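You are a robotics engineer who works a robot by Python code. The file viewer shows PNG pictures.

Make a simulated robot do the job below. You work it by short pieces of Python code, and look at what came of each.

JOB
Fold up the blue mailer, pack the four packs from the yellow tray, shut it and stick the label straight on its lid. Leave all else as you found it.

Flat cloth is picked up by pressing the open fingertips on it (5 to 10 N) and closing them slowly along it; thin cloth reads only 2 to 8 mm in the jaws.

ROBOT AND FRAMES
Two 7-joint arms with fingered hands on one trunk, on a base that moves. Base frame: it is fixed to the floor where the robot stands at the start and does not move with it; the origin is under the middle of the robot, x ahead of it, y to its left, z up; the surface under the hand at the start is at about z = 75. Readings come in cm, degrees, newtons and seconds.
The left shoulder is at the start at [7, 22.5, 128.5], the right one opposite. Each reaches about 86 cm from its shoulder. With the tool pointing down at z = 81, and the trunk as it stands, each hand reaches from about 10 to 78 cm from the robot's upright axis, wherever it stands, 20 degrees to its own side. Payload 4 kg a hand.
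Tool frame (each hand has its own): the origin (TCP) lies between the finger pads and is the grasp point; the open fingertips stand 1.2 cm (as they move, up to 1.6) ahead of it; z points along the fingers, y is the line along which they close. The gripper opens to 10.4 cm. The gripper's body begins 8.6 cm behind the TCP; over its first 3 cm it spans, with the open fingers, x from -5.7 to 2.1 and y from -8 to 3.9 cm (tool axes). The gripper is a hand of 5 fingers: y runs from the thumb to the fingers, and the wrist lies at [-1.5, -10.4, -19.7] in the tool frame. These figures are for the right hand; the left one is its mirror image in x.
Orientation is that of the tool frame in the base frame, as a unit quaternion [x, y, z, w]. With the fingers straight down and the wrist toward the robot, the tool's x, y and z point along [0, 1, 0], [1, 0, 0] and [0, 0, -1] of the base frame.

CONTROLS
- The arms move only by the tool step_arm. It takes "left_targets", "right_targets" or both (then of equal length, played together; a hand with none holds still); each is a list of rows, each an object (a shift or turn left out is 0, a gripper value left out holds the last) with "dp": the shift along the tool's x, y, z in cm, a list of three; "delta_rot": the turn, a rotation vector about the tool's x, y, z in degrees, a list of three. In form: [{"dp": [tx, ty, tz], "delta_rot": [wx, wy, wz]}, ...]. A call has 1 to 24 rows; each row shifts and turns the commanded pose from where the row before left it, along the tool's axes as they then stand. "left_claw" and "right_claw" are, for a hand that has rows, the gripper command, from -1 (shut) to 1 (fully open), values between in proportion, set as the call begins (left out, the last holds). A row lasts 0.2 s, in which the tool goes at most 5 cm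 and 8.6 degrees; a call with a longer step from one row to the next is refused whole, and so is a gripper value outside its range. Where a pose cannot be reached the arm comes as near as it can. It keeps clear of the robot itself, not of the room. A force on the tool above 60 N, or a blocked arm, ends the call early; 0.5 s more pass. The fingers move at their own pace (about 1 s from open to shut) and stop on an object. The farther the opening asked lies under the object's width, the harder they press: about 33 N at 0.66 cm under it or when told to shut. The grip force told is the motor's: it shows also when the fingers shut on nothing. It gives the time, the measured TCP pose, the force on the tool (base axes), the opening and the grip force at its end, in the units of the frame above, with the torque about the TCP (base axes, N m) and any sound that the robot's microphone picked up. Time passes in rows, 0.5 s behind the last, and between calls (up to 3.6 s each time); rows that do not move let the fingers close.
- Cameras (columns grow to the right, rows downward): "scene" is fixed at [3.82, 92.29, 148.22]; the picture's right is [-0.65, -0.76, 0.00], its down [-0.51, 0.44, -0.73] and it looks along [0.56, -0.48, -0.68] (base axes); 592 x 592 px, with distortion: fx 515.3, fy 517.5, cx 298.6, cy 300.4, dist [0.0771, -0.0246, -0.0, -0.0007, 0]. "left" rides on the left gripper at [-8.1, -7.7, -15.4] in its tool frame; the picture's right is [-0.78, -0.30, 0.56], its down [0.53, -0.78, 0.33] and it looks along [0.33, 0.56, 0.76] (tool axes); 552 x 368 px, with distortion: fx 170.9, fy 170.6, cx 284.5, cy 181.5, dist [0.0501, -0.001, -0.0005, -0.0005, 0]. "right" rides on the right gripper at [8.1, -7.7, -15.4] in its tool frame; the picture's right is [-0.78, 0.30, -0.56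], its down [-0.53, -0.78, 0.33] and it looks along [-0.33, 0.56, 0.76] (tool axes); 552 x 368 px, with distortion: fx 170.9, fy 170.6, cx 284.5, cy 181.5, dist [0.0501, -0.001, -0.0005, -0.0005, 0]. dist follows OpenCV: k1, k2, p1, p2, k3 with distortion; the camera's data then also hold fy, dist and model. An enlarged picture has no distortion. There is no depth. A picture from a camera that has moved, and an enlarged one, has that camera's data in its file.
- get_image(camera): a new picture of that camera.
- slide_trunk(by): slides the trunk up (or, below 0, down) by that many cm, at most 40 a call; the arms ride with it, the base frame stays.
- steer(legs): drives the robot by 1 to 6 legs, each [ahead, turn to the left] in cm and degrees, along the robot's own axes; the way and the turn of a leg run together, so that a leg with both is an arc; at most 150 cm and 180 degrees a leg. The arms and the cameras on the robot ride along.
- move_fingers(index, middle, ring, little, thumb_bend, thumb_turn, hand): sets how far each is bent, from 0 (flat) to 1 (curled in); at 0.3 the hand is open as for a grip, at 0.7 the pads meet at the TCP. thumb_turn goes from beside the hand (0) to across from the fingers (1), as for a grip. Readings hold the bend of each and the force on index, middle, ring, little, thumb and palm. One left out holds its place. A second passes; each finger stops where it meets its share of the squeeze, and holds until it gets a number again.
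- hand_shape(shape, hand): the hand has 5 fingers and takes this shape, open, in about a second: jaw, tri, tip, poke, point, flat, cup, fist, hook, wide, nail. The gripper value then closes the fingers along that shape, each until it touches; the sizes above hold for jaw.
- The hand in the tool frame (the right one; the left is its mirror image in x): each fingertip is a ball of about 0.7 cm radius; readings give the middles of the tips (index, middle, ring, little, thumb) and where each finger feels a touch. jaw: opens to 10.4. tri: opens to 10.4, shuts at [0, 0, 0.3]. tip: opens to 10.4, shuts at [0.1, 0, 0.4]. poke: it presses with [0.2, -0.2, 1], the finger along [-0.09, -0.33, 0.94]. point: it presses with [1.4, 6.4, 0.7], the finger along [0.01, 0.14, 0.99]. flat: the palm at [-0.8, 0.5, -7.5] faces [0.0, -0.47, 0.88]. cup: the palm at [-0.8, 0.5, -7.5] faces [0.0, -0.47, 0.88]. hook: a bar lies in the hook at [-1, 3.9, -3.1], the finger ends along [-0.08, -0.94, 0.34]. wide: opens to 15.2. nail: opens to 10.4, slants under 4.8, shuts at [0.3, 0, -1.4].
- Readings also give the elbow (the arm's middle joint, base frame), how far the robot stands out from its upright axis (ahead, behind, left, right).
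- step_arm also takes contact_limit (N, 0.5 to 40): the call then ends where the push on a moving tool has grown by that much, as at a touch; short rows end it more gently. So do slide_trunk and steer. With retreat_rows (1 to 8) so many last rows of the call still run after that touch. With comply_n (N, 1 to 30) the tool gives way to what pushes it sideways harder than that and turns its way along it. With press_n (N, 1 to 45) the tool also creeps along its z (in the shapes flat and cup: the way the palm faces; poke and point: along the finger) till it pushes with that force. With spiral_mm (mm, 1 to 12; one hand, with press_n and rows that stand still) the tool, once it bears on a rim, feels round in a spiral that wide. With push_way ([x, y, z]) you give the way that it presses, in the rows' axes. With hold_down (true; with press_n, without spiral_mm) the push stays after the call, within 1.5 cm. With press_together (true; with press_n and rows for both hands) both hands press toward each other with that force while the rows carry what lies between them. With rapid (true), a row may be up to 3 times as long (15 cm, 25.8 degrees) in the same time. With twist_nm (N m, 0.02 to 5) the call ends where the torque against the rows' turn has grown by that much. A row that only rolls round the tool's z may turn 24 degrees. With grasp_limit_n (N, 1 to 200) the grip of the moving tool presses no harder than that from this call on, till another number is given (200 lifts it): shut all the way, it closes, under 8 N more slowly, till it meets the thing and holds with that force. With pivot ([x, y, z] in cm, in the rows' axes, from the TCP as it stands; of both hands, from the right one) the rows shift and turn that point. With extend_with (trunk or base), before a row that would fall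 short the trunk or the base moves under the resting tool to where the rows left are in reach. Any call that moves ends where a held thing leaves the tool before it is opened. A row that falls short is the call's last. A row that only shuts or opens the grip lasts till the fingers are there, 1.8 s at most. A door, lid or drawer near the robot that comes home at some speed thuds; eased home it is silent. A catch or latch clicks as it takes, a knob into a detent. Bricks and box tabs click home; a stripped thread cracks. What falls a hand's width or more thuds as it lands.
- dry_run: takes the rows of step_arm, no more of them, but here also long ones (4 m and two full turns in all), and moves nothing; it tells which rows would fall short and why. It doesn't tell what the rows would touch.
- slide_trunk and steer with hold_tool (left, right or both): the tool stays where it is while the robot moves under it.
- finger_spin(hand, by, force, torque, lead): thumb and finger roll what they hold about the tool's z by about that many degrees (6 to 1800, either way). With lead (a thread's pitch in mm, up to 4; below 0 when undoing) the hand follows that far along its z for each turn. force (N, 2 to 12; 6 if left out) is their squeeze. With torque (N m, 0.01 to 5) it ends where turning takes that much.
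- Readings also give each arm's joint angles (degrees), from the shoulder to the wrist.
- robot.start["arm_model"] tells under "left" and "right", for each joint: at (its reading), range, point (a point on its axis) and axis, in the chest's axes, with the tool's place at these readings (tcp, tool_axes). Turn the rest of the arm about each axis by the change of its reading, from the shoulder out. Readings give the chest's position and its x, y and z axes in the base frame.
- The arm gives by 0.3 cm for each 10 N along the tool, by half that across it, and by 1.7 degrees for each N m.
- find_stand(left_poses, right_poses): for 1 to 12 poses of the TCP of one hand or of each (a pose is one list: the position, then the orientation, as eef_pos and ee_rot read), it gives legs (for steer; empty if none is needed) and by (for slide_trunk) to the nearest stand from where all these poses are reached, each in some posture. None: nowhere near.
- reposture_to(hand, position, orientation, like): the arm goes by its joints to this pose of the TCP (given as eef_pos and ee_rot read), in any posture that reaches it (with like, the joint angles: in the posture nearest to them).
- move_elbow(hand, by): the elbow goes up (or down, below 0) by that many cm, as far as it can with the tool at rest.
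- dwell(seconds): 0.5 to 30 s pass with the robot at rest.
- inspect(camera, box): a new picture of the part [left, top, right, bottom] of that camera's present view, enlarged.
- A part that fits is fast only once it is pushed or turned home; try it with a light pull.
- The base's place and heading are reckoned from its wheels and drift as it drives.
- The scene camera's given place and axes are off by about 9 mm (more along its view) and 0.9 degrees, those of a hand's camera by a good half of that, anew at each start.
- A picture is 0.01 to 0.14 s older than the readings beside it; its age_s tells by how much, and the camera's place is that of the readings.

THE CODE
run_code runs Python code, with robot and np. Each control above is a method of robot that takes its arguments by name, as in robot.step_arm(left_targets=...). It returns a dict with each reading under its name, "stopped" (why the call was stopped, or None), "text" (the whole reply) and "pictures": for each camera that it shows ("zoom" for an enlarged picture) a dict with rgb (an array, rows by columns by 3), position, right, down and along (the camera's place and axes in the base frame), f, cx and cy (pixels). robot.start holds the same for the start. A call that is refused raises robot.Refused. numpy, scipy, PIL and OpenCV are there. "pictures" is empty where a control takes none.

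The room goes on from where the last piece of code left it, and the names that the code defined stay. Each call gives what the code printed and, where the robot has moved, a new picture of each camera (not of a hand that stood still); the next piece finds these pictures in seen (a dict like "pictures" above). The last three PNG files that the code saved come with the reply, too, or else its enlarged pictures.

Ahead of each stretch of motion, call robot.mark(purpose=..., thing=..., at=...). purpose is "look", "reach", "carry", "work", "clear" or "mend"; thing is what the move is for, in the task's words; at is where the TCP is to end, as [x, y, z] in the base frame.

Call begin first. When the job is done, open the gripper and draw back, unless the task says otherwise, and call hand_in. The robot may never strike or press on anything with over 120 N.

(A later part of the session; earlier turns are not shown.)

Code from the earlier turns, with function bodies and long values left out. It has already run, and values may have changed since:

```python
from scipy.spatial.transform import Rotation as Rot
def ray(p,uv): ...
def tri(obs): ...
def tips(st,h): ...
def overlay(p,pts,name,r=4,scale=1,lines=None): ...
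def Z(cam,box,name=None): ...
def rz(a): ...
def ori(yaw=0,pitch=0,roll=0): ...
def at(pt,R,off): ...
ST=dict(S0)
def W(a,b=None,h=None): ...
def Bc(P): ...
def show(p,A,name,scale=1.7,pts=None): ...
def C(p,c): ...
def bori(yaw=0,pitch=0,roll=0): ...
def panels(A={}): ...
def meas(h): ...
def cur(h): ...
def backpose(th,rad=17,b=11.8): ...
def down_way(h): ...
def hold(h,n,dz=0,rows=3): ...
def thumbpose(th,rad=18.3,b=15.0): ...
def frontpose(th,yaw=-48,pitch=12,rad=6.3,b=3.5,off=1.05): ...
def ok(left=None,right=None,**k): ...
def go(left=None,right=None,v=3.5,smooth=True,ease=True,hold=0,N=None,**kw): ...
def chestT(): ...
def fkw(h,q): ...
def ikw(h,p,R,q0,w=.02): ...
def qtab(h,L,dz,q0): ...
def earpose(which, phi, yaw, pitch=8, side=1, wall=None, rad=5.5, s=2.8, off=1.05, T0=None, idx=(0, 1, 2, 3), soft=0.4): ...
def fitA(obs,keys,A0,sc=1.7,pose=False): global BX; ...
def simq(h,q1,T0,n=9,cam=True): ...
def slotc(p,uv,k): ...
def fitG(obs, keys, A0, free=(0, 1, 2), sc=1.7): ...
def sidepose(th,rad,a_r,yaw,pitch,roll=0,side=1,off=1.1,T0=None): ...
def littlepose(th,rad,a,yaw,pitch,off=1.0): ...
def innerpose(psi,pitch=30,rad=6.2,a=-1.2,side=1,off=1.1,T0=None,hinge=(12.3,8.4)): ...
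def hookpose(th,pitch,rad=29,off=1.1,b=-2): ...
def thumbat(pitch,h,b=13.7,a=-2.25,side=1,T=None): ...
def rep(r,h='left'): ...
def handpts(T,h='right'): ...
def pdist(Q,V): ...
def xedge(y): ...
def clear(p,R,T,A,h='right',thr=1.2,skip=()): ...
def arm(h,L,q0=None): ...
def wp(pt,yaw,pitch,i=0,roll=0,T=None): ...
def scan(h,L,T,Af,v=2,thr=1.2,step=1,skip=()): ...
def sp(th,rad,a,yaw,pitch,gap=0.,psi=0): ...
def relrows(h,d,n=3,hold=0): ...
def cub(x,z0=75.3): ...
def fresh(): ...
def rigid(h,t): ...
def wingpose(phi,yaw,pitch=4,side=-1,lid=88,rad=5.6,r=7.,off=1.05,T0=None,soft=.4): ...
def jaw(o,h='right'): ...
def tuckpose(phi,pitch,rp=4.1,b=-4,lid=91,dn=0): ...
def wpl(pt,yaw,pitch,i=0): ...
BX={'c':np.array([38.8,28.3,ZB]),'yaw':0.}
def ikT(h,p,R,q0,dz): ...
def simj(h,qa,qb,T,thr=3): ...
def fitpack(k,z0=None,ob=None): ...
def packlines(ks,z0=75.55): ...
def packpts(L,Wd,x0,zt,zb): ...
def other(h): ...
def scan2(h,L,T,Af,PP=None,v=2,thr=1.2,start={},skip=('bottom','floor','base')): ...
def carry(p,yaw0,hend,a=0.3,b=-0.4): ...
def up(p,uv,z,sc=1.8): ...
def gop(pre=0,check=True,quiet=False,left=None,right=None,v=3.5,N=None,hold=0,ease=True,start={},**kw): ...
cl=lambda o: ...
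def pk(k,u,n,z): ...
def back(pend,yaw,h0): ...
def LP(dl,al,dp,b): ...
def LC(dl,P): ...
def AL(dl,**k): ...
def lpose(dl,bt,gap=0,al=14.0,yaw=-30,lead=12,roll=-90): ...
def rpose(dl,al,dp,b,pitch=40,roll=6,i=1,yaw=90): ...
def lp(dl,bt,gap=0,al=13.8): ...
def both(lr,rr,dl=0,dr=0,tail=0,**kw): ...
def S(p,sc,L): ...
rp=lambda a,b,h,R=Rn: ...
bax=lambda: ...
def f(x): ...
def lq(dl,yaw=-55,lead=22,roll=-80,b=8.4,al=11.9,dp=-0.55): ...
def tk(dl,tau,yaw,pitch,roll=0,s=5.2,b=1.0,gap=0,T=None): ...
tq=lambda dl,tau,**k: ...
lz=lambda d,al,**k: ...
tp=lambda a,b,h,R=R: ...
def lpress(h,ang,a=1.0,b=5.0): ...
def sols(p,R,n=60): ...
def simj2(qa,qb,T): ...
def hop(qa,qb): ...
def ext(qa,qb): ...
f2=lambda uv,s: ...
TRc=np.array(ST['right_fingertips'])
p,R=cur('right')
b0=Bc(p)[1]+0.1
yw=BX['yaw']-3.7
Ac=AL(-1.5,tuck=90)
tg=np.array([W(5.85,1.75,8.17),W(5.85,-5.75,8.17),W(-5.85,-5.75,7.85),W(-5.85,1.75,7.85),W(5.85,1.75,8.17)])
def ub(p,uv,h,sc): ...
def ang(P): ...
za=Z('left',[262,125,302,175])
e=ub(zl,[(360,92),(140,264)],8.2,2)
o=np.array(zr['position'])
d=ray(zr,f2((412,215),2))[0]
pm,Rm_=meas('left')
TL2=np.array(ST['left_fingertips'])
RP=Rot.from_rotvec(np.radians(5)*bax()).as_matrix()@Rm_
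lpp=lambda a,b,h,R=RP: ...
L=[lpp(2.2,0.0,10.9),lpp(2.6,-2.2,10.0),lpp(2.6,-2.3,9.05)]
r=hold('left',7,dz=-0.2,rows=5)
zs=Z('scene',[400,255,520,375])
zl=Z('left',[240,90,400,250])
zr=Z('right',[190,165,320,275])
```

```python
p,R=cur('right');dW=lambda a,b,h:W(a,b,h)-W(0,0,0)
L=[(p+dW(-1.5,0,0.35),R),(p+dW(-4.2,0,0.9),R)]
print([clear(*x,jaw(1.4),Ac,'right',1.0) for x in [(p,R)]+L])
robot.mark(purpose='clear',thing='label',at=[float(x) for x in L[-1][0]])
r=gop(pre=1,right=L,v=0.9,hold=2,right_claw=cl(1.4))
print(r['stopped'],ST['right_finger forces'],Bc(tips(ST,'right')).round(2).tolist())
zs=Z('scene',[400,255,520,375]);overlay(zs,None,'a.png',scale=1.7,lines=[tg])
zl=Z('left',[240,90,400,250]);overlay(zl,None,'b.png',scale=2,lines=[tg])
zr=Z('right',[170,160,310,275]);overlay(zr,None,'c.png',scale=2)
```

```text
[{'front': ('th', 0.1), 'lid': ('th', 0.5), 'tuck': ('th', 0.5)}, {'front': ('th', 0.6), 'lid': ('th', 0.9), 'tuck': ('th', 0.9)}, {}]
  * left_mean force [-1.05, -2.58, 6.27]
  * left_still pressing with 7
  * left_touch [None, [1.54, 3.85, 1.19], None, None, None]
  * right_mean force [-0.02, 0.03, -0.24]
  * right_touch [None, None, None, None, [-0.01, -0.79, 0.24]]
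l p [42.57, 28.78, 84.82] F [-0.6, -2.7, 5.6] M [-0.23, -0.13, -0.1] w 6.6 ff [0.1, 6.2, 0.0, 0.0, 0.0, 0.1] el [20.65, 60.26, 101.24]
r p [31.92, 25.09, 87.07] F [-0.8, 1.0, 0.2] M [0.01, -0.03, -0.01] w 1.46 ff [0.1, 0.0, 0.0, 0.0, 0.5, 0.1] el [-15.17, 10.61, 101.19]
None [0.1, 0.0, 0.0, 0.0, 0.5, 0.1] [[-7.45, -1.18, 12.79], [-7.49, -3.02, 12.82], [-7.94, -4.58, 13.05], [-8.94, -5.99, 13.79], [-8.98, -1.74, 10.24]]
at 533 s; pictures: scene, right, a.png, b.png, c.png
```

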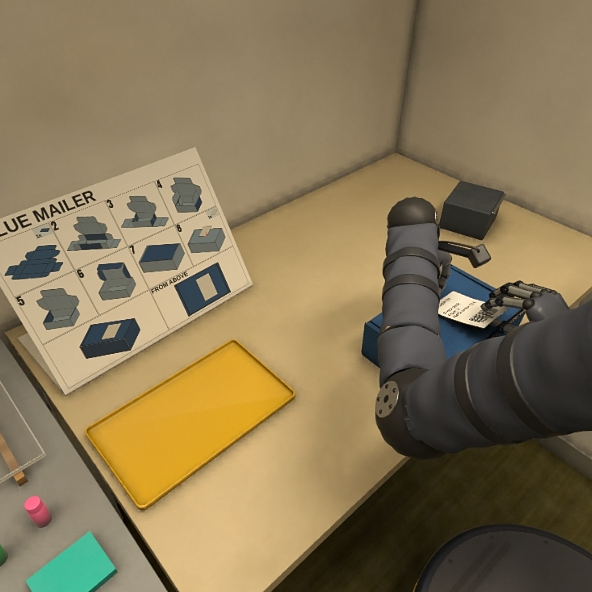

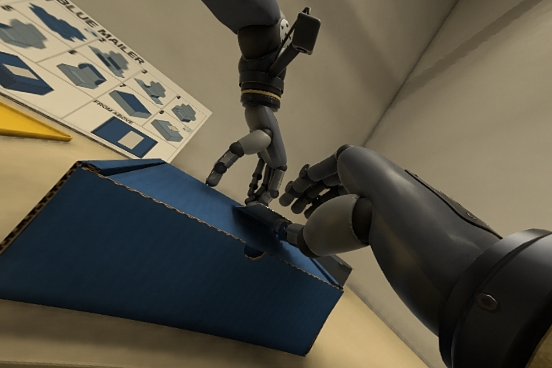

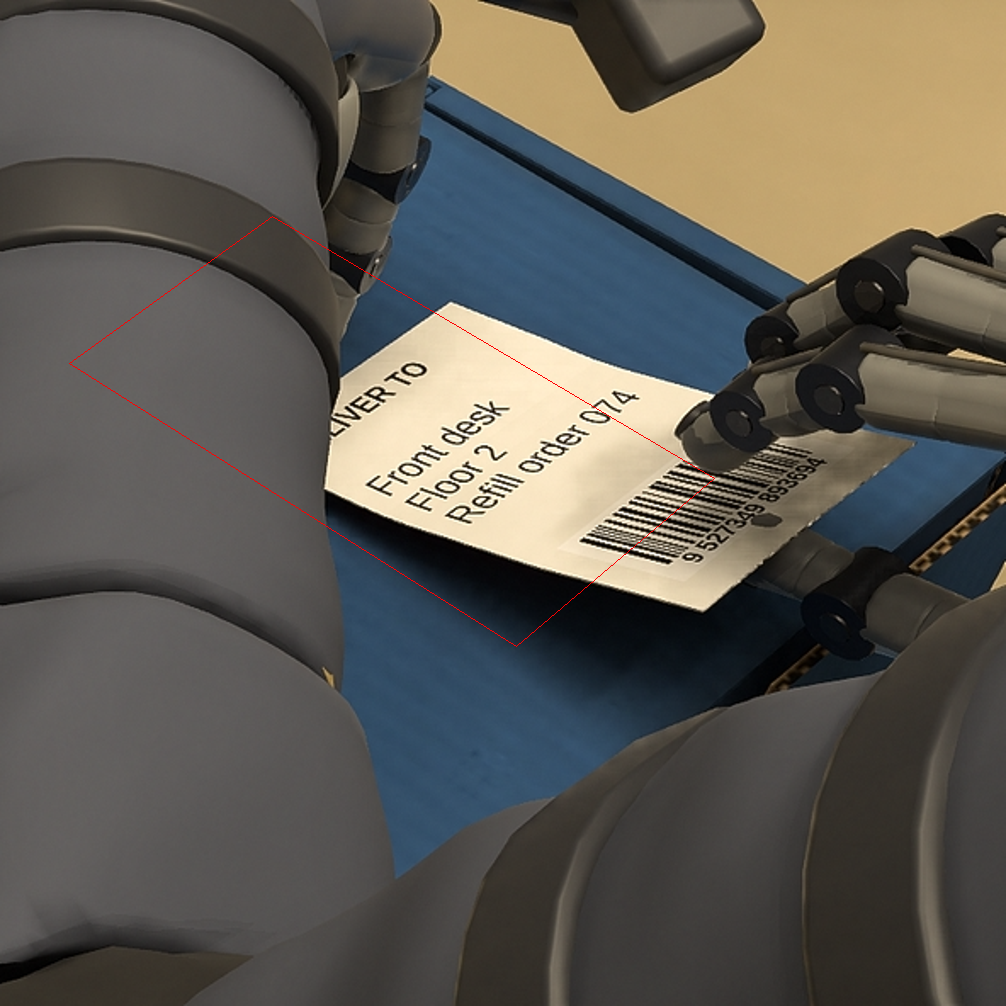

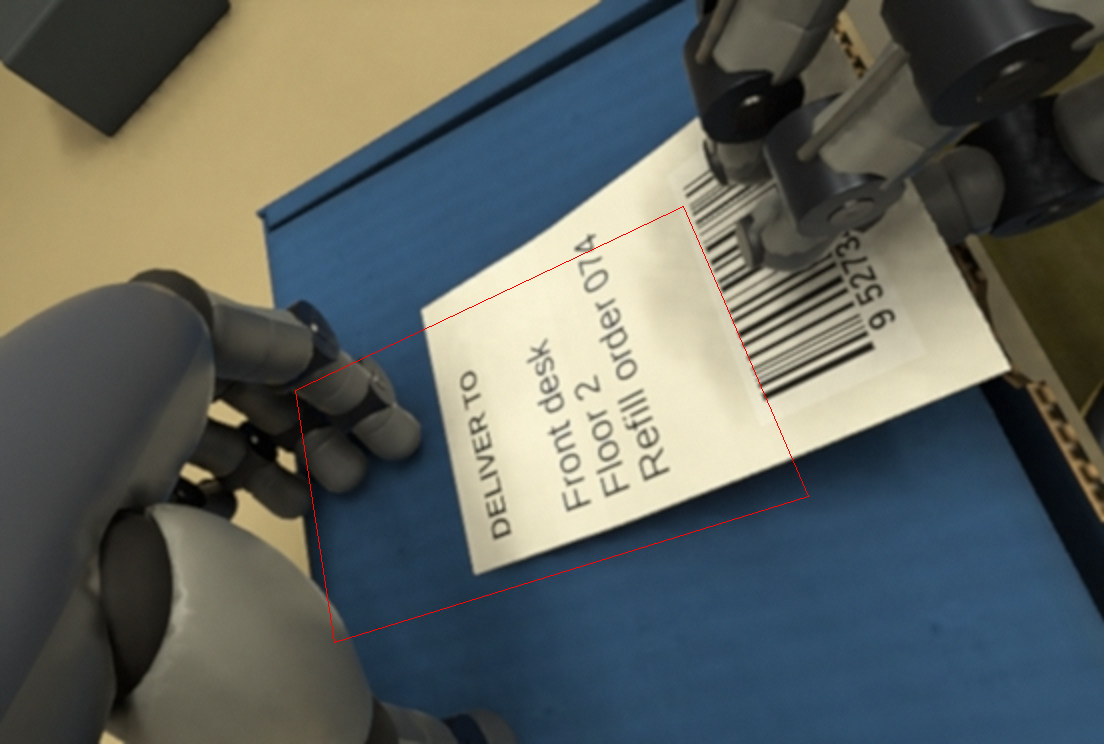

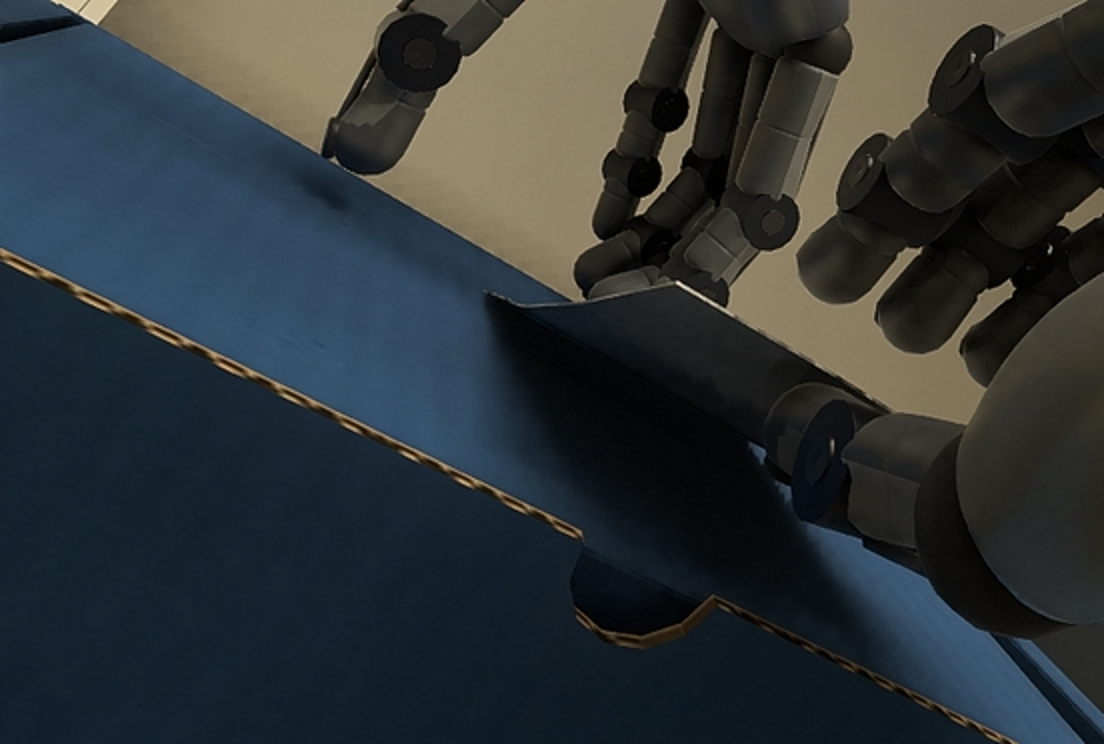

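```python
zr2=Z('right',[0,130,360,368]);overlay(zr2,None,'a.png',scale=2)
zl2=Z('left',[220,60,552,368]);overlay(zl2,None,'b.png',scale=2)
z9=Z('scene',[470,295,510,335]);overlay(z9,None,'c.png',scale=1.7)
```

```text
at 533 s; pictures: a.png, b.png, c.png
```

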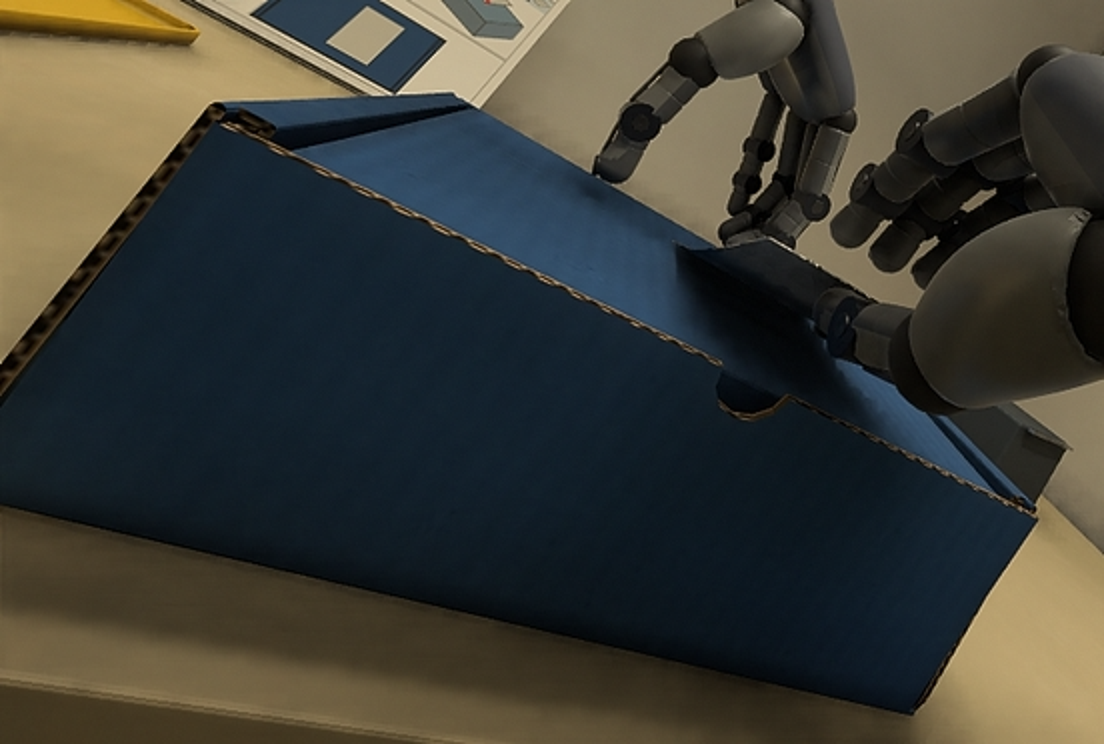

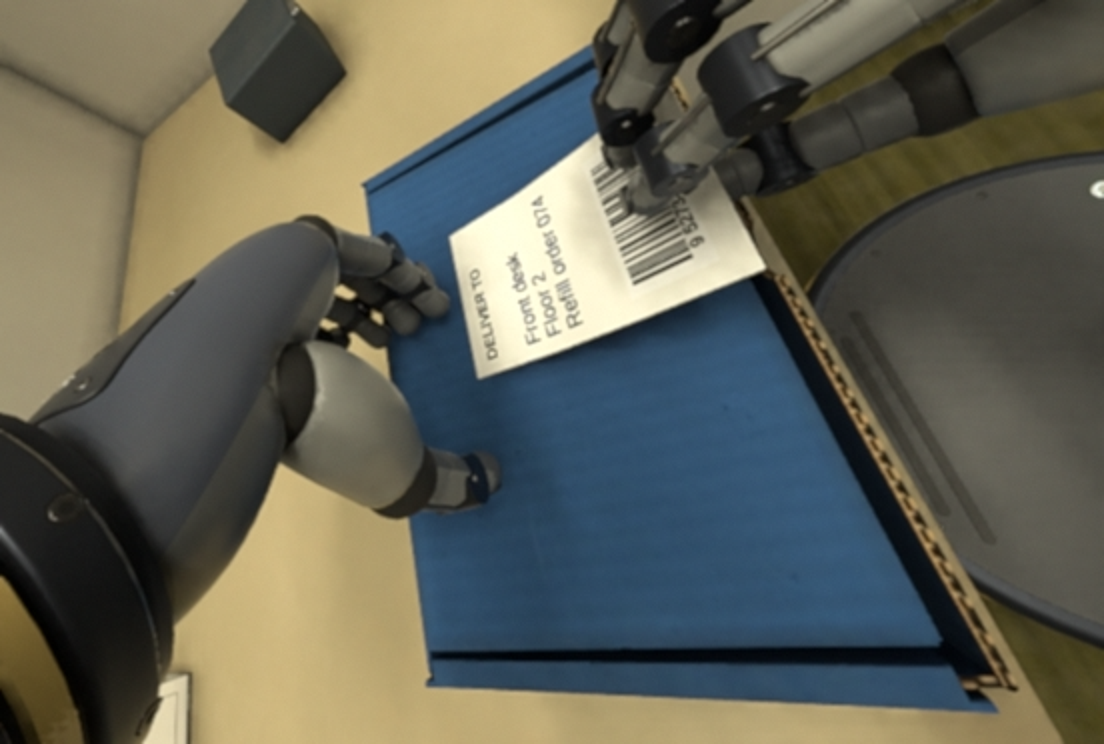

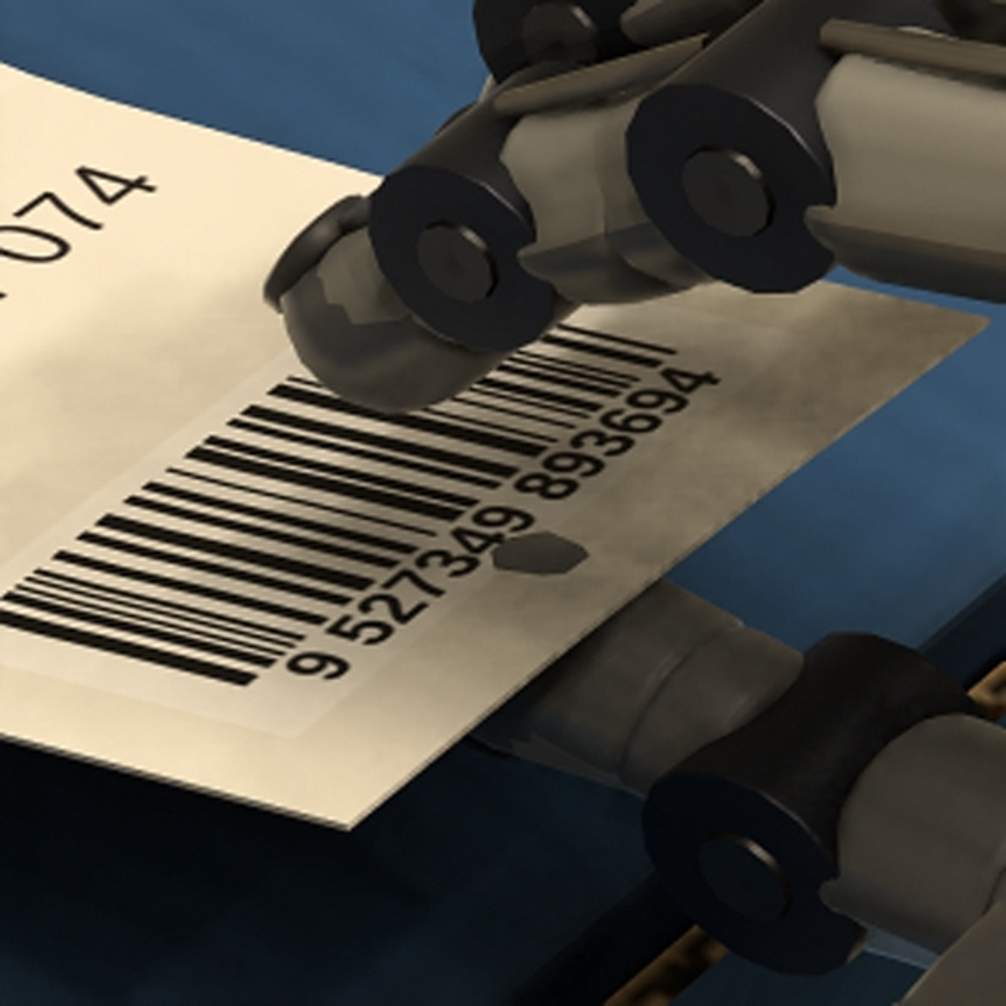

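```python
print(Ac)
pl=C(robot.get_image(camera='left')['pictures']['left'],'left')
pr=C(robot.get_image(camera='right')['pictures']['right'],'right')
ps=C(robot.get_image(camera='scene')['pictures']['scene'],'scene')
show(pl,Ac,'a_l.png',2);show(pr,Ac,'a_r.png',2);show(ps,Ac,'a_s.png',1.7)
```

```text
{'oL': 90, 'front': 86.63457553346598, 'back': 89.72179777986831, 'efL': 90, 'ebL': 90, 'wL': 90, 'iL': 180, 'ebR': 90, 'efR': 90, 'oR': 90, 'iR': 180, 'wR': 90, 'lid': 91.77820222013169, 'tuck': 90}
at 533 s; pictures: a_l.png, a_r.png, a_s.png
```

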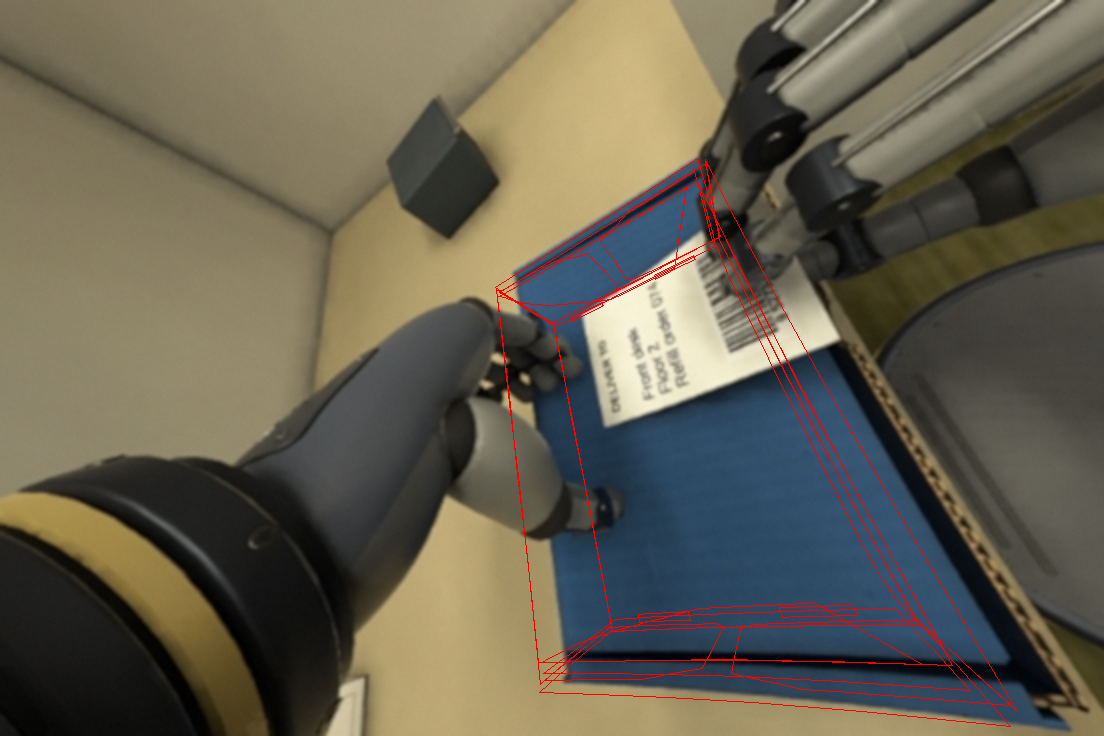

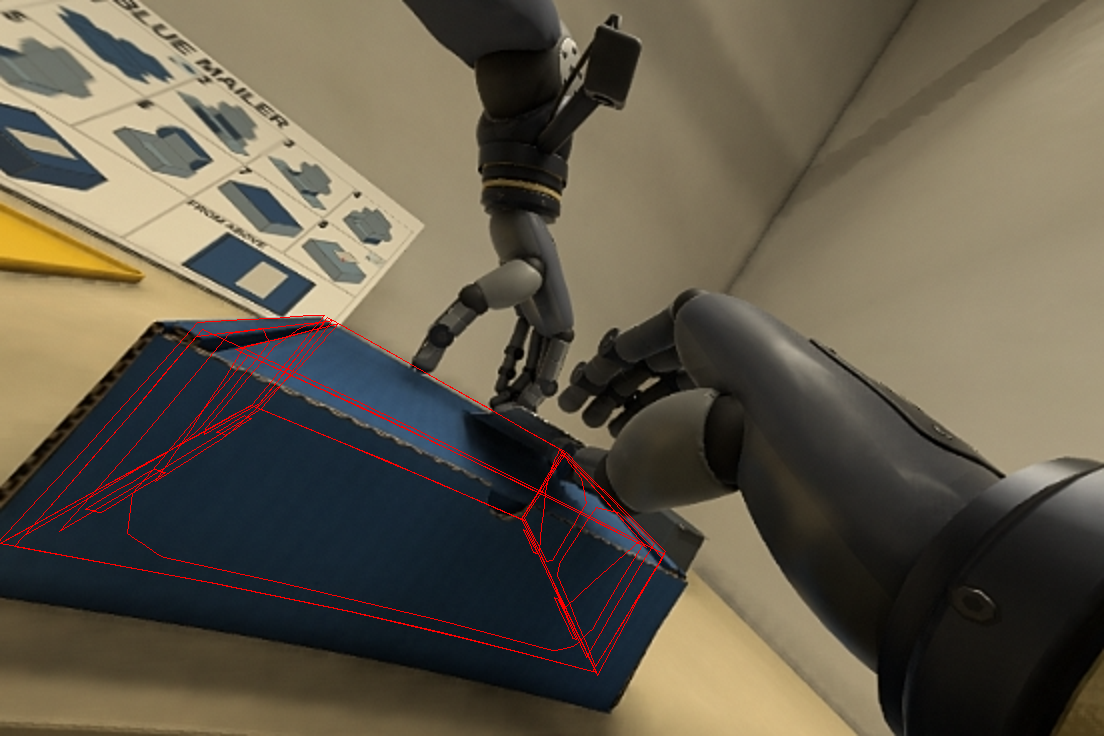

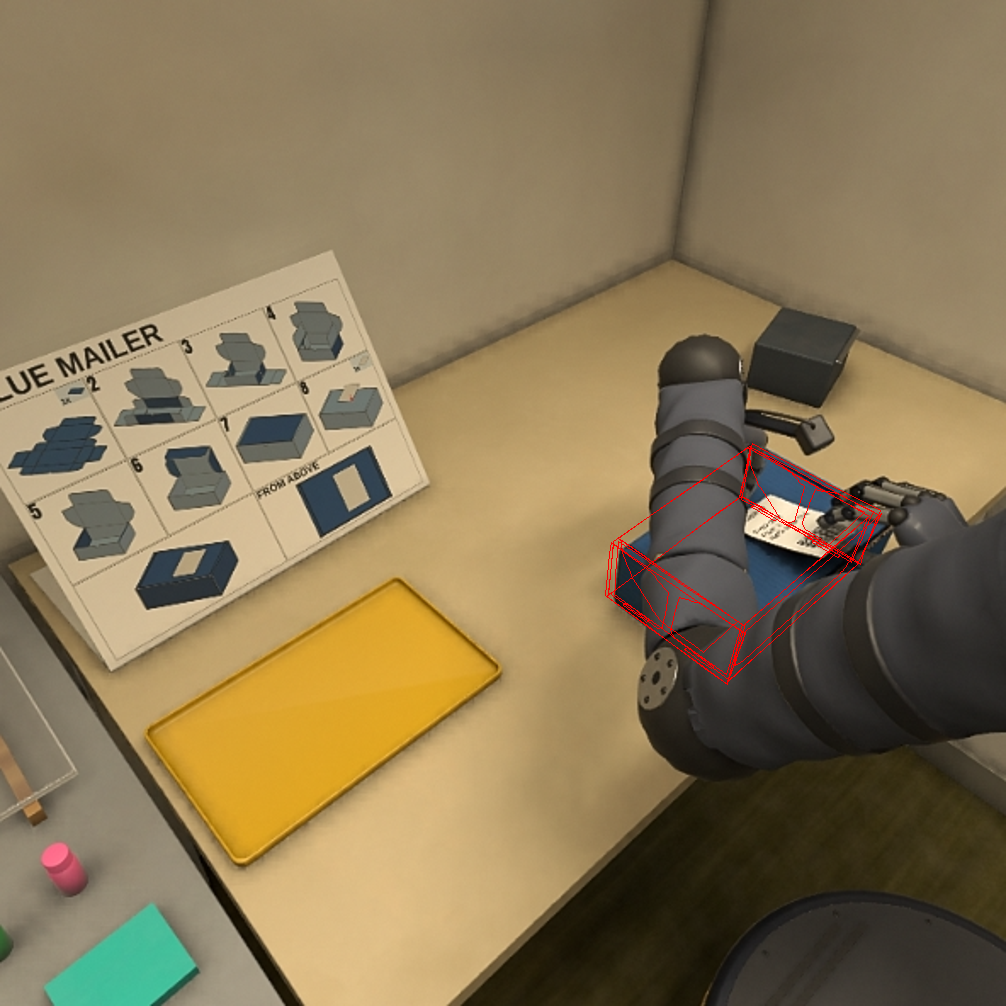

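```python
P_=panels(Ac)
for k in ['front','oL','oR','lid','back']: print(k,np.round(P_[k],2).tolist())
obs=S(zl2,2,[((1012,688),'front',2),((428,684),'oL',2),((363,184),'oR',2)])+S(zr2,2,[((220,122),'front',2),((1035,517),'front',3),((912,712),'front',0),((455,94),'oL',2)])
A1,B1=fitG(obs,['front'],Ac,free=(0,1,2),sc=1)
obsR=S(zr2,2,[((220,122),'front',2),((1035,517),'front',3),((912,712),'front',0),((455,94),'oL',2)])
A2,B2=fitG(obsR,[],Ac,free=(0,1,2),sc=1)
obsL=S(zl2,2,[((1012,688),'front',2),((428,684),'oL',2),((363,184),'oR',2)])
A3,B3=fitG(obsL,[],Ac,free=(0,1,2),sc=1)
BXold=dict(BX)
BX.update(B1)
show(zl2,A1,'a_l.png',2);show(zr2,A1,'a_r.png',2)
zs=Z('scene',(340,230,540,430));show(zs,A1,'a_s.png',1.7)
```

```text
front [[-8.1, -12.23, 0.0], [-8.1, 12.23, 0.0], [-8.58, 12.23, 8.09], [-8.58, -12.23, 8.09]]
oL [[-8.25, 12.52, 0.0], [-8.25, 12.52, 8.15], [8.25, 12.52, 8.15], [8.25, 12.52, 0.0]]
oR [[-8.25, -12.52, 0.0], [-8.25, -12.52, 8.15], [8.25, -12.52, 8.15], [8.25, -12.52, 0.0]]
lid [[8.14, -11.43, 8.15], [8.14, 11.43, 8.15], [-7.81, 11.43, 7.73], [-7.81, -11.43, 7.73]]
back [[8.1, -12.23, 0.0], [8.1, 12.23, 0.0], [8.14, 12.23, 8.15], [8.14, -12.23, 8.15]]
{'front': 87.4} {'c': array([38.5 , 27.08, 75.3 ]), 'yaw': np.float64(2.1176439820768485)} roll,pitch,z [0. 0. 0.] res [ 6.   6.1 -1.7  0.8  0.4 -1.   9.2 -2.5  1.4 -3.5  0.1 -0.2  1.9  0.9]
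{} {'c': array([38.3 , 27.19, 75.3 ]), 'yaw': np.float64(2.8680782106924476)} roll,pitch,z [0. 0. 0.] res [ 0.9 -1.8  2.8 -2.   0.3  0.3 -1.6 -0.5]
{} {'c': array([38.76, 26.94, 75.3 ]), 'yaw': np.float64(2.6491024817089004)} roll,pitch,z [0. 0. 0.] res [ 1.5 -0.3 -3.3 -0.4 -1.9 -0.1]
at 533 s; pictures: a_l.png, a_r.png, a_s.png
```

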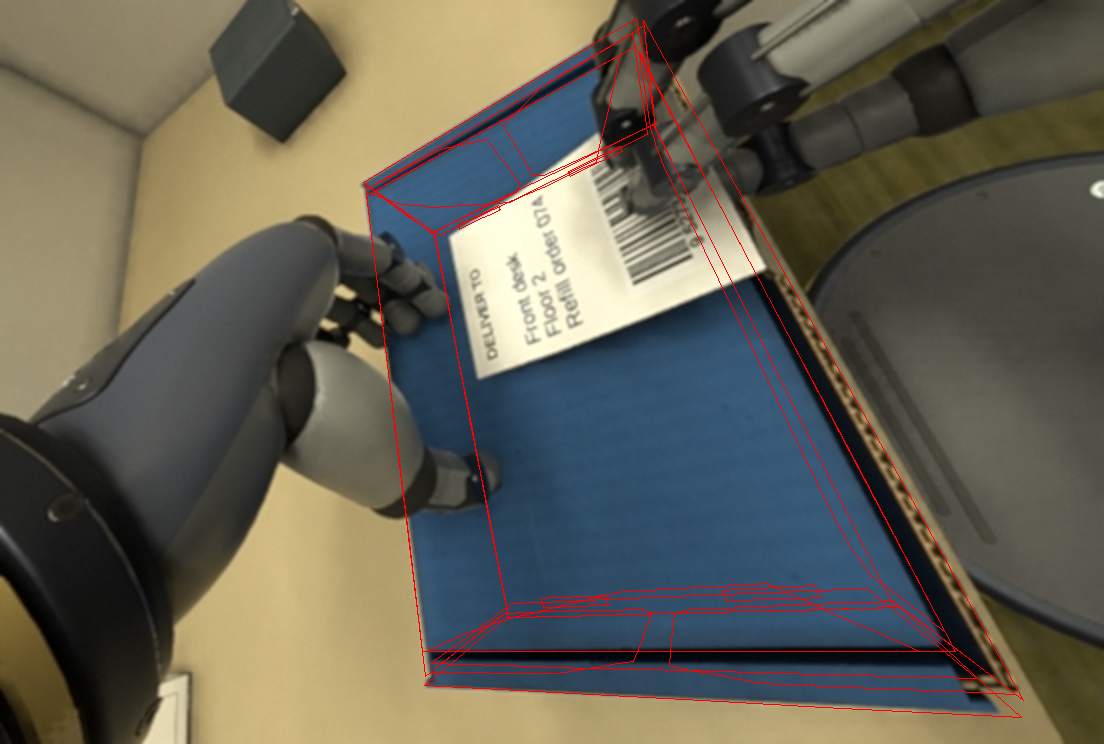

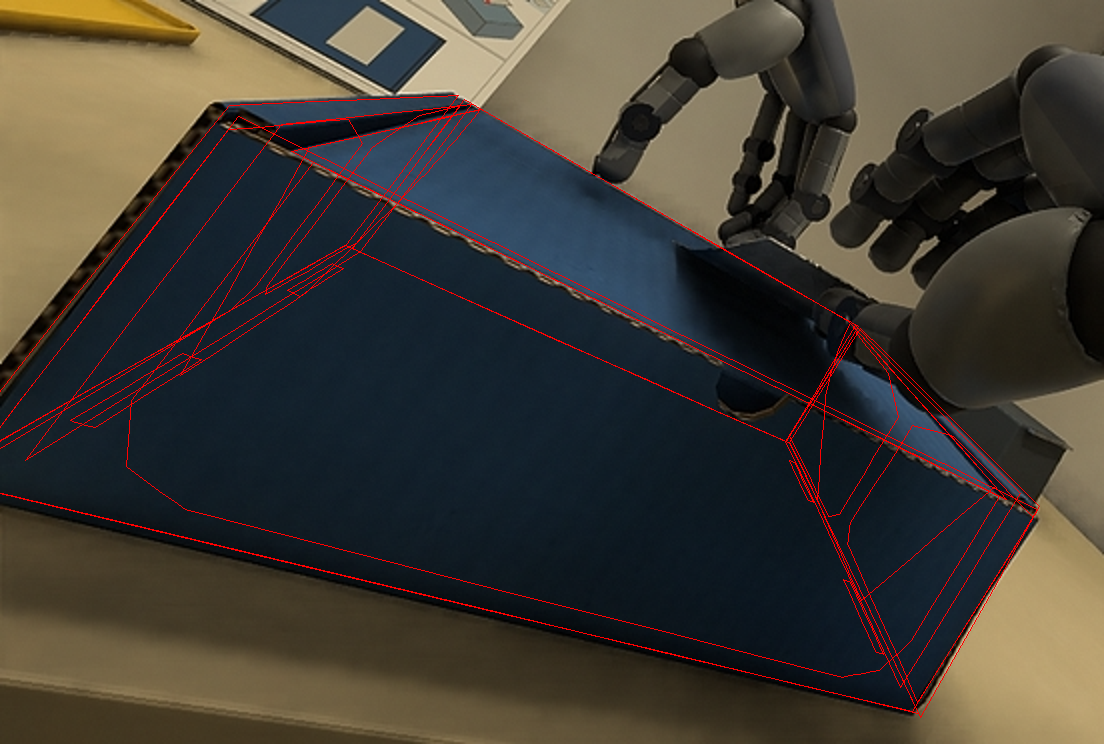

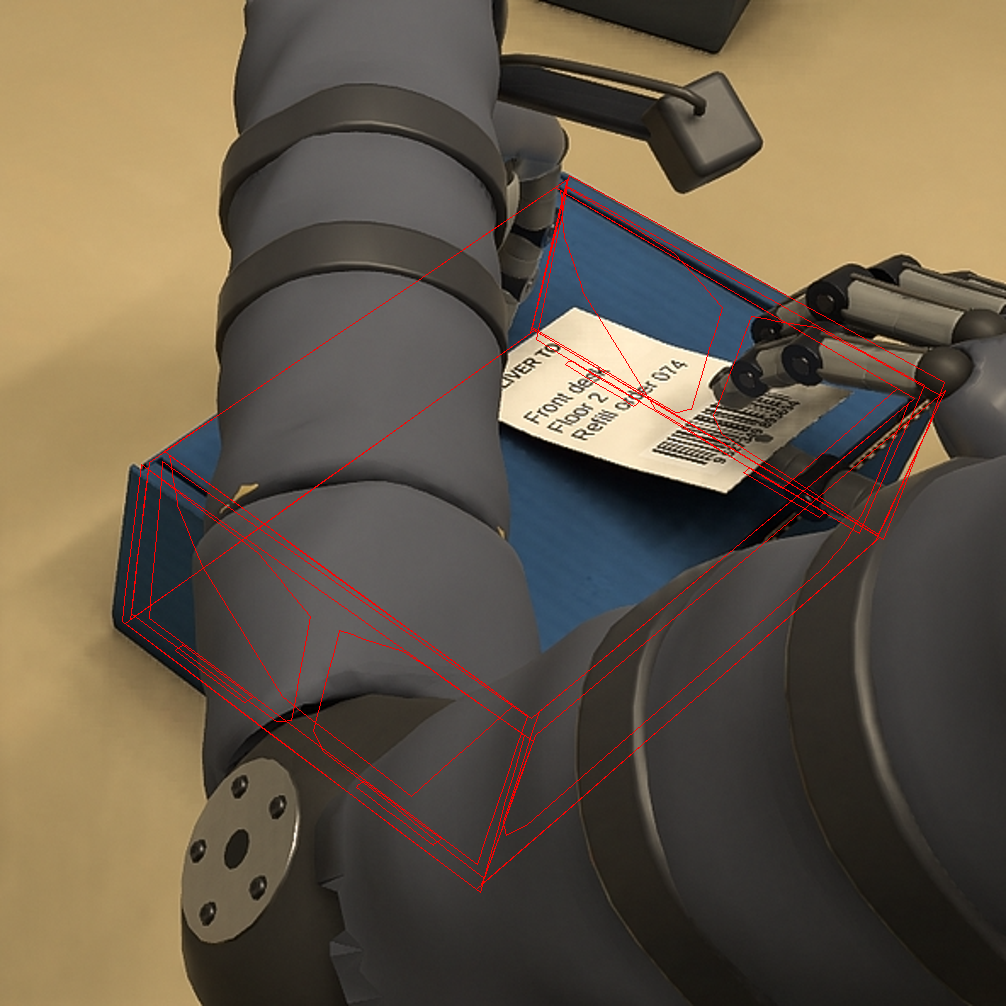

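```python
BX.update({'c':np.array([38.5,27.1,75.3]),'yaw':2.65})
Ac['front']=87.0
z1=Z('right',(215,175,335,255));overlay(z1,None,'a_r.png',scale=2)
z2=Z('left',(275,95,435,225));overlay(z2,None,'a_l.png',scale=2)
z3=Z('scene',(425,275,525,345));overlay(z3,None,'a_s.png',scale=1.7)
print(np.round([Bc(t) for t in tips(ST,'right')],2).tolist())
print(np.round([Bc(t) for t in tips(ST,'left')],2).tolist())
print({k:ST[k] for k in ST if 'right' in k and ('force' in k or 'touch' in k or 'bend' in k or 'width' in k)})
print({k:ST[k] for k in ST if 'left' in k and ('force' in k or 'touch' in k or 'bend' in k or 'width' in k)})
```

```text
[[-5.65, -1.1, 12.79], [-5.66, -2.95, 12.82], [-6.08, -4.51, 13.05], [-7.06, -5.94, 13.79], [-7.17, -1.69, 10.24]]
[[4.28, -2.45, 8.79], [6.01, -2.15, 8.78], [7.67, -1.73, 9.11], [9.26, -1.84, 10.34], [3.33, 5.41, 9.53]]
{'right_ft_force': [-0.8, 1.0, 0.2], 'right_gripper_width': 1.46, 'right_finger_force': 0.1, 'right_bend': [0.65, 0.65, 0.65, 0.65, 0.65, 1.0], 'right_finger forces': [0.1, 0.0, 0.0, 0.0, 0.5, 0.1], 'right_mean force': [-0.02, 0.03, -0.24], 'right_touch': [None, None, None, None, [-0.01, -0.79, 0.24]]}
{'left_ft_force': [-0.6, -2.7, 5.6], 'left_gripper_width': 6.6, 'left_finger_force': 0.0, 'left_bend': [0.46, 0.45, 0.45, 0.45, 0.43, 1.0], 'left_finger forces': [0.1, 6.2, 0.0, 0.0, 0.0, 0.1], 'left_mean force': [-1.05, -2.58, 6.27], 'left_touch': [None, [1.54, 3.85, 1.19], None, None, None]}
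at 533 s; pictures: a_r.png, a_l.png, a_s.png
```

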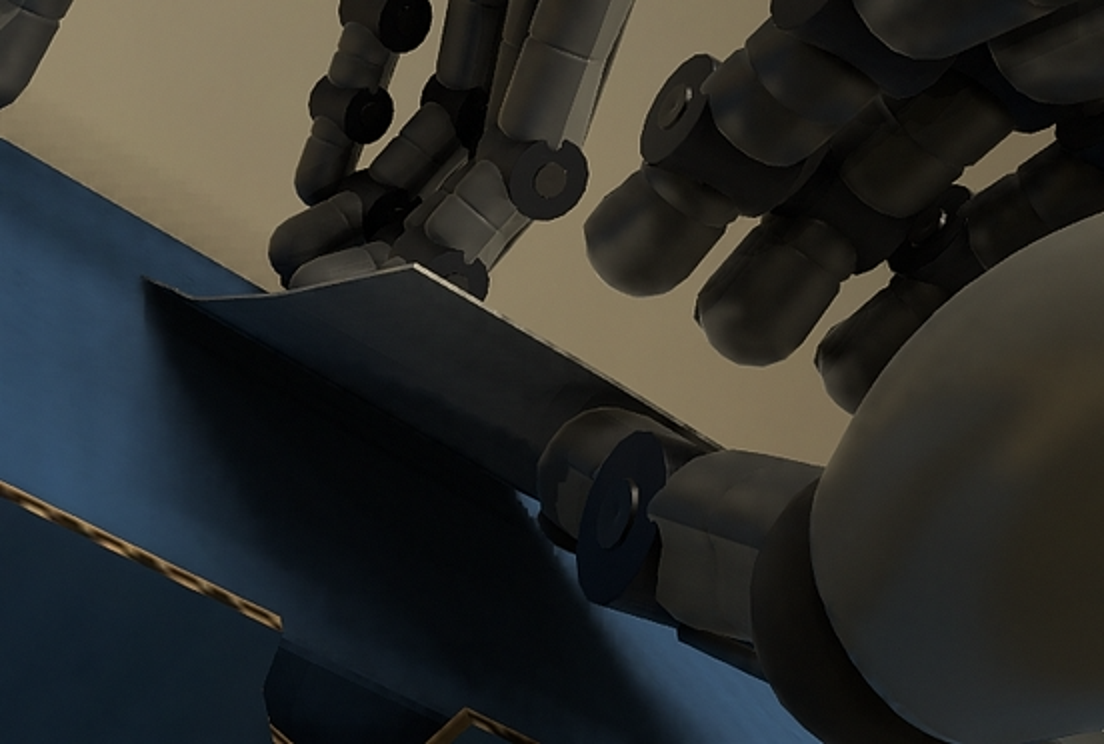

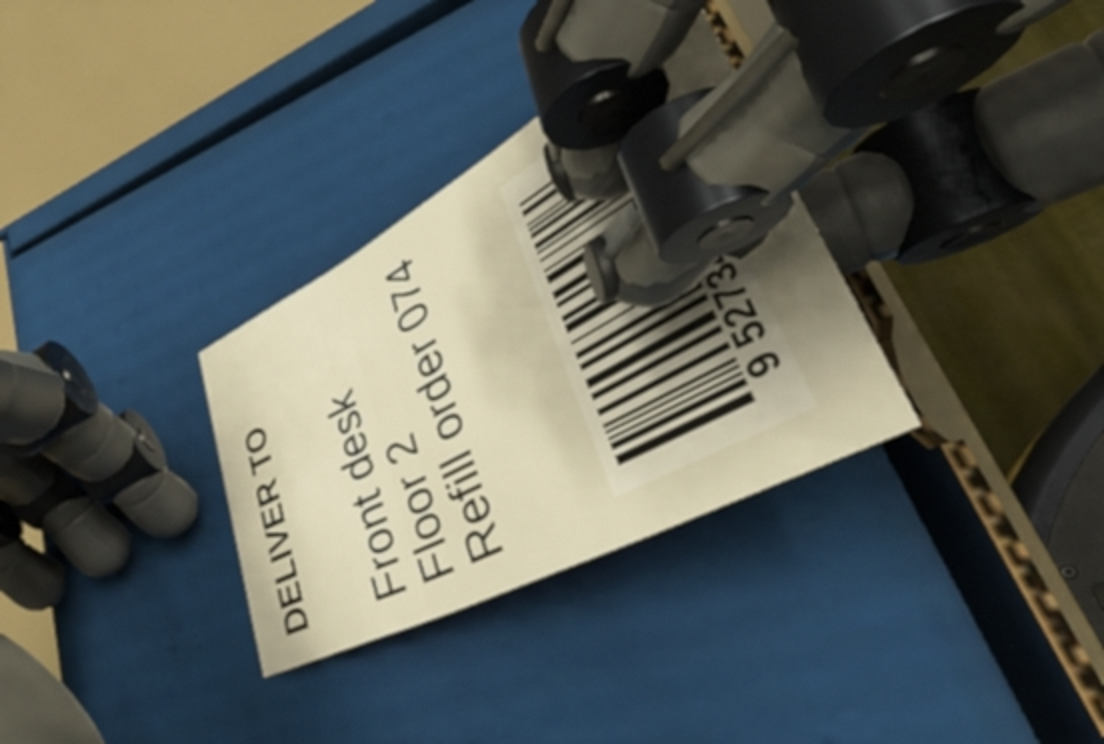

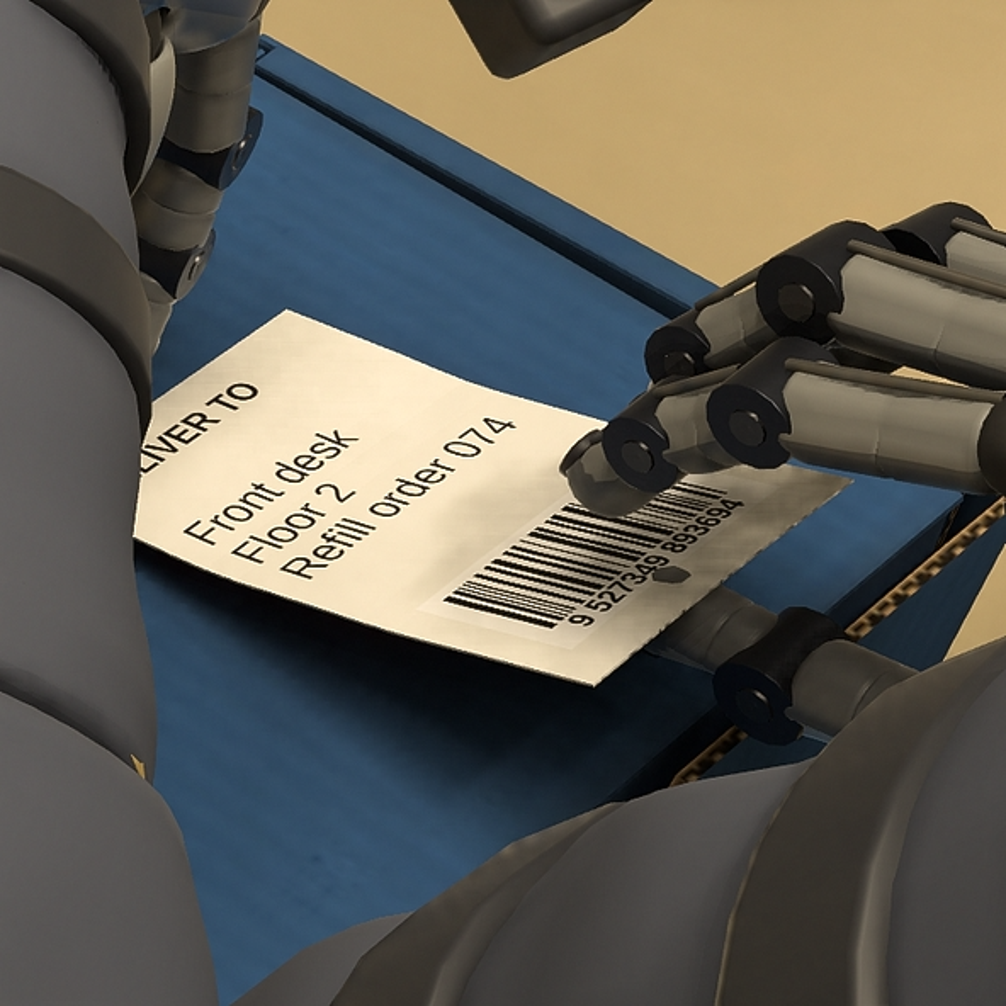

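```python
def f2_(uv,sc): return (np.array(uv,float)+.5)/sc-.5
def onb(p,uv,b,sc):
    d=ray(p,f2_(uv,sc))[0]@rz(BX['yaw']);o=Bc(p['position']);t=(b-o[1])/d[1];return o+t*d
for nm,o in [('nearL',[(z1,f2_((415,265),2)),(z2,f2_((920,427),2)),(z3,f2_((594,686),1.7))]),('farL',[(z1,f2_((145,278),2)),(z2,f2_((265,677),2))]),('farR',[(z2,f2_((199,354),2)),(z3,f2_((288,310),1.7))]),('nearR',[(z1,f2_((727,450),2)),(z3,f2_((851,483),1.7))])]:
    X,res=tri(o);print(nm,np.round(Bc(X),2),np.round(res,2))
print('left cam on lid',ub(z2,(265,677),8.1,2),ub(z2,(199,354),8.1,2))
for b in (1.7,2.1):
    print(b,[np.round(onb(z1,uv,b,2),2).tolist() for uv in [(145,278),(190,298),(275,293),(340,280),(415,265)]])
print(Bc(z1['position']),Bc(z2['position']))
print('hinge', ub(z2,(7,232),8.3,2))
```

```text
nearL [-7.47  1.62 11.24] [0.04 0.06 0.06]
farL [3.35 1.38 7.98] [0.01 0.01]
farR [ 3.23 -6.14  8.01] [0. 0.]
nearR [-7.87 -3.43 12.  ] [1.08 1.08]
left cam on lid [[3.3  1.42 8.1 ]] [[ 3.2  -6.08  8.1 ]]
1.7 [[1.89, 1.7, 8.24], [-1.07, 1.7, 8.81], [-4.27, 1.7, 9.89], [-6.03, 1.7, 10.61], [-7.73, 1.7, 11.3]]
2.1 [[0.11, 2.1, 8.55], [-2.64, 2.1, 9.08], [-5.6, 2.1, 10.08], [-7.24, 2.1, 10.74], [-8.81, 2.1, 11.39]]
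[-22.67   7.21  12.51] [-4.54  5.77 25.75]
hinge [[  7.87 -12.22   8.3 ]]
at 533 s; pictures: none, as the robot has not moved
```

```python
p,R=cur('right');print('TCP',Bc(p), Rot.from_matrix(bori(0,60).T@R).as_rotvec(degrees=True))
print(ST['right_fingertips'],ST['left_fingertips'])
def tl(Q): return np.round(R.T@(W(Q)-p),2).tolist()
X,res=tri([(z2,f2_((975,235),2)),(z3,f2_((755,702),1.7))]);print('knuckle2 disc',np.round(Bc(X),2),res,tl(Bc(X)))
for uv in [(620,515),(595,602),(680,630),(760,680)]:
    for b in(-1.7,-0.9):
        Q=onb(z1,uv,b,2);print(uv,b,np.round(Q,2),tl(Q))
for uv in [(880,385),(905,400),(950,410),(1000,400),(1060,380)]:
    Q=onb(zr2,uv,-1.7,2);print(uv,np.round(Q,2),tl(Q))
pL,RL=cur('left');print(Bc(pL),Rot.from_matrix(bori(-90,0).T@RL).as_rotvec(degrees=True))
```

```text
TCP [-6.58 -1.78 11.81] [-0.05 -2.7   1.37]
[[0.65, 1.37, 0.34], [-1.19, 1.44, 0.4], [-2.78, 1.47, 0.0], [-4.26, 1.65, -1.15], [-0.01, -1.58, 0.33]] [[-0.68, 3.93, 0.42], [1.08, 3.99, 0.4], [2.79, 3.9, 0.06], [4.31, 4.24, -1.21], [0.02, -3.99, 0.32]]
knuckle2 disc [-9.17 -0.87 10.39] [np.float64(0.020306448481663564), np.float64(0.020306448481659342)] [0.77, -2.54, -1.57]
(620, 515) -1.7 [-7.92 -1.7  10.2 ] [0.01, -2.07, -0.37]
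(620, 515) -0.9 [-9.25 -0.9  10.41] [0.74, -2.57, -1.65]
(595, 602) -1.7 [-8.42 -1.7   9.4 ] [-0.01, -3.01, -0.39]
(595, 602) -0.9 [-9.7  -0.9   9.68] [0.72, -3.43, -1.68]
(680, 630) -1.7 [-9.94 -1.7   9.87] [-0.09, -3.36, -1.94]
(680, 630) -0.9 [-11.08  -0.9   10.11] [0.64, -3.74, -3.09]
(760, 680) -1.7 [-11.32  -1.7   10.11] [-0.17, -3.84, -3.26]
(760, 680) -0.9 [-12.34  -0.9   10.32] [0.58, -4.18, -4.29]
(880, 385) [-10.93  -1.7    9.88] [-0.15, -3.85, -2.81]
(905, 400) [-12.02  -1.7   10.09] [-0.2, -4.2, -3.85]
(950, 410) [-13.39  -1.7   10.65] [-0.28, -4.4, -5.32]
(1000, 400) [-14.38  -1.7   11.48] [-0.33, -4.18, -6.59]
(1060, 380) [-15.33  -1.7   12.44] [-0.39, -3.81, -7.89]
[4.18 1.75 9.15] [  5.04  -1.21 -12.11]
at 533 s; pictures: scene
```

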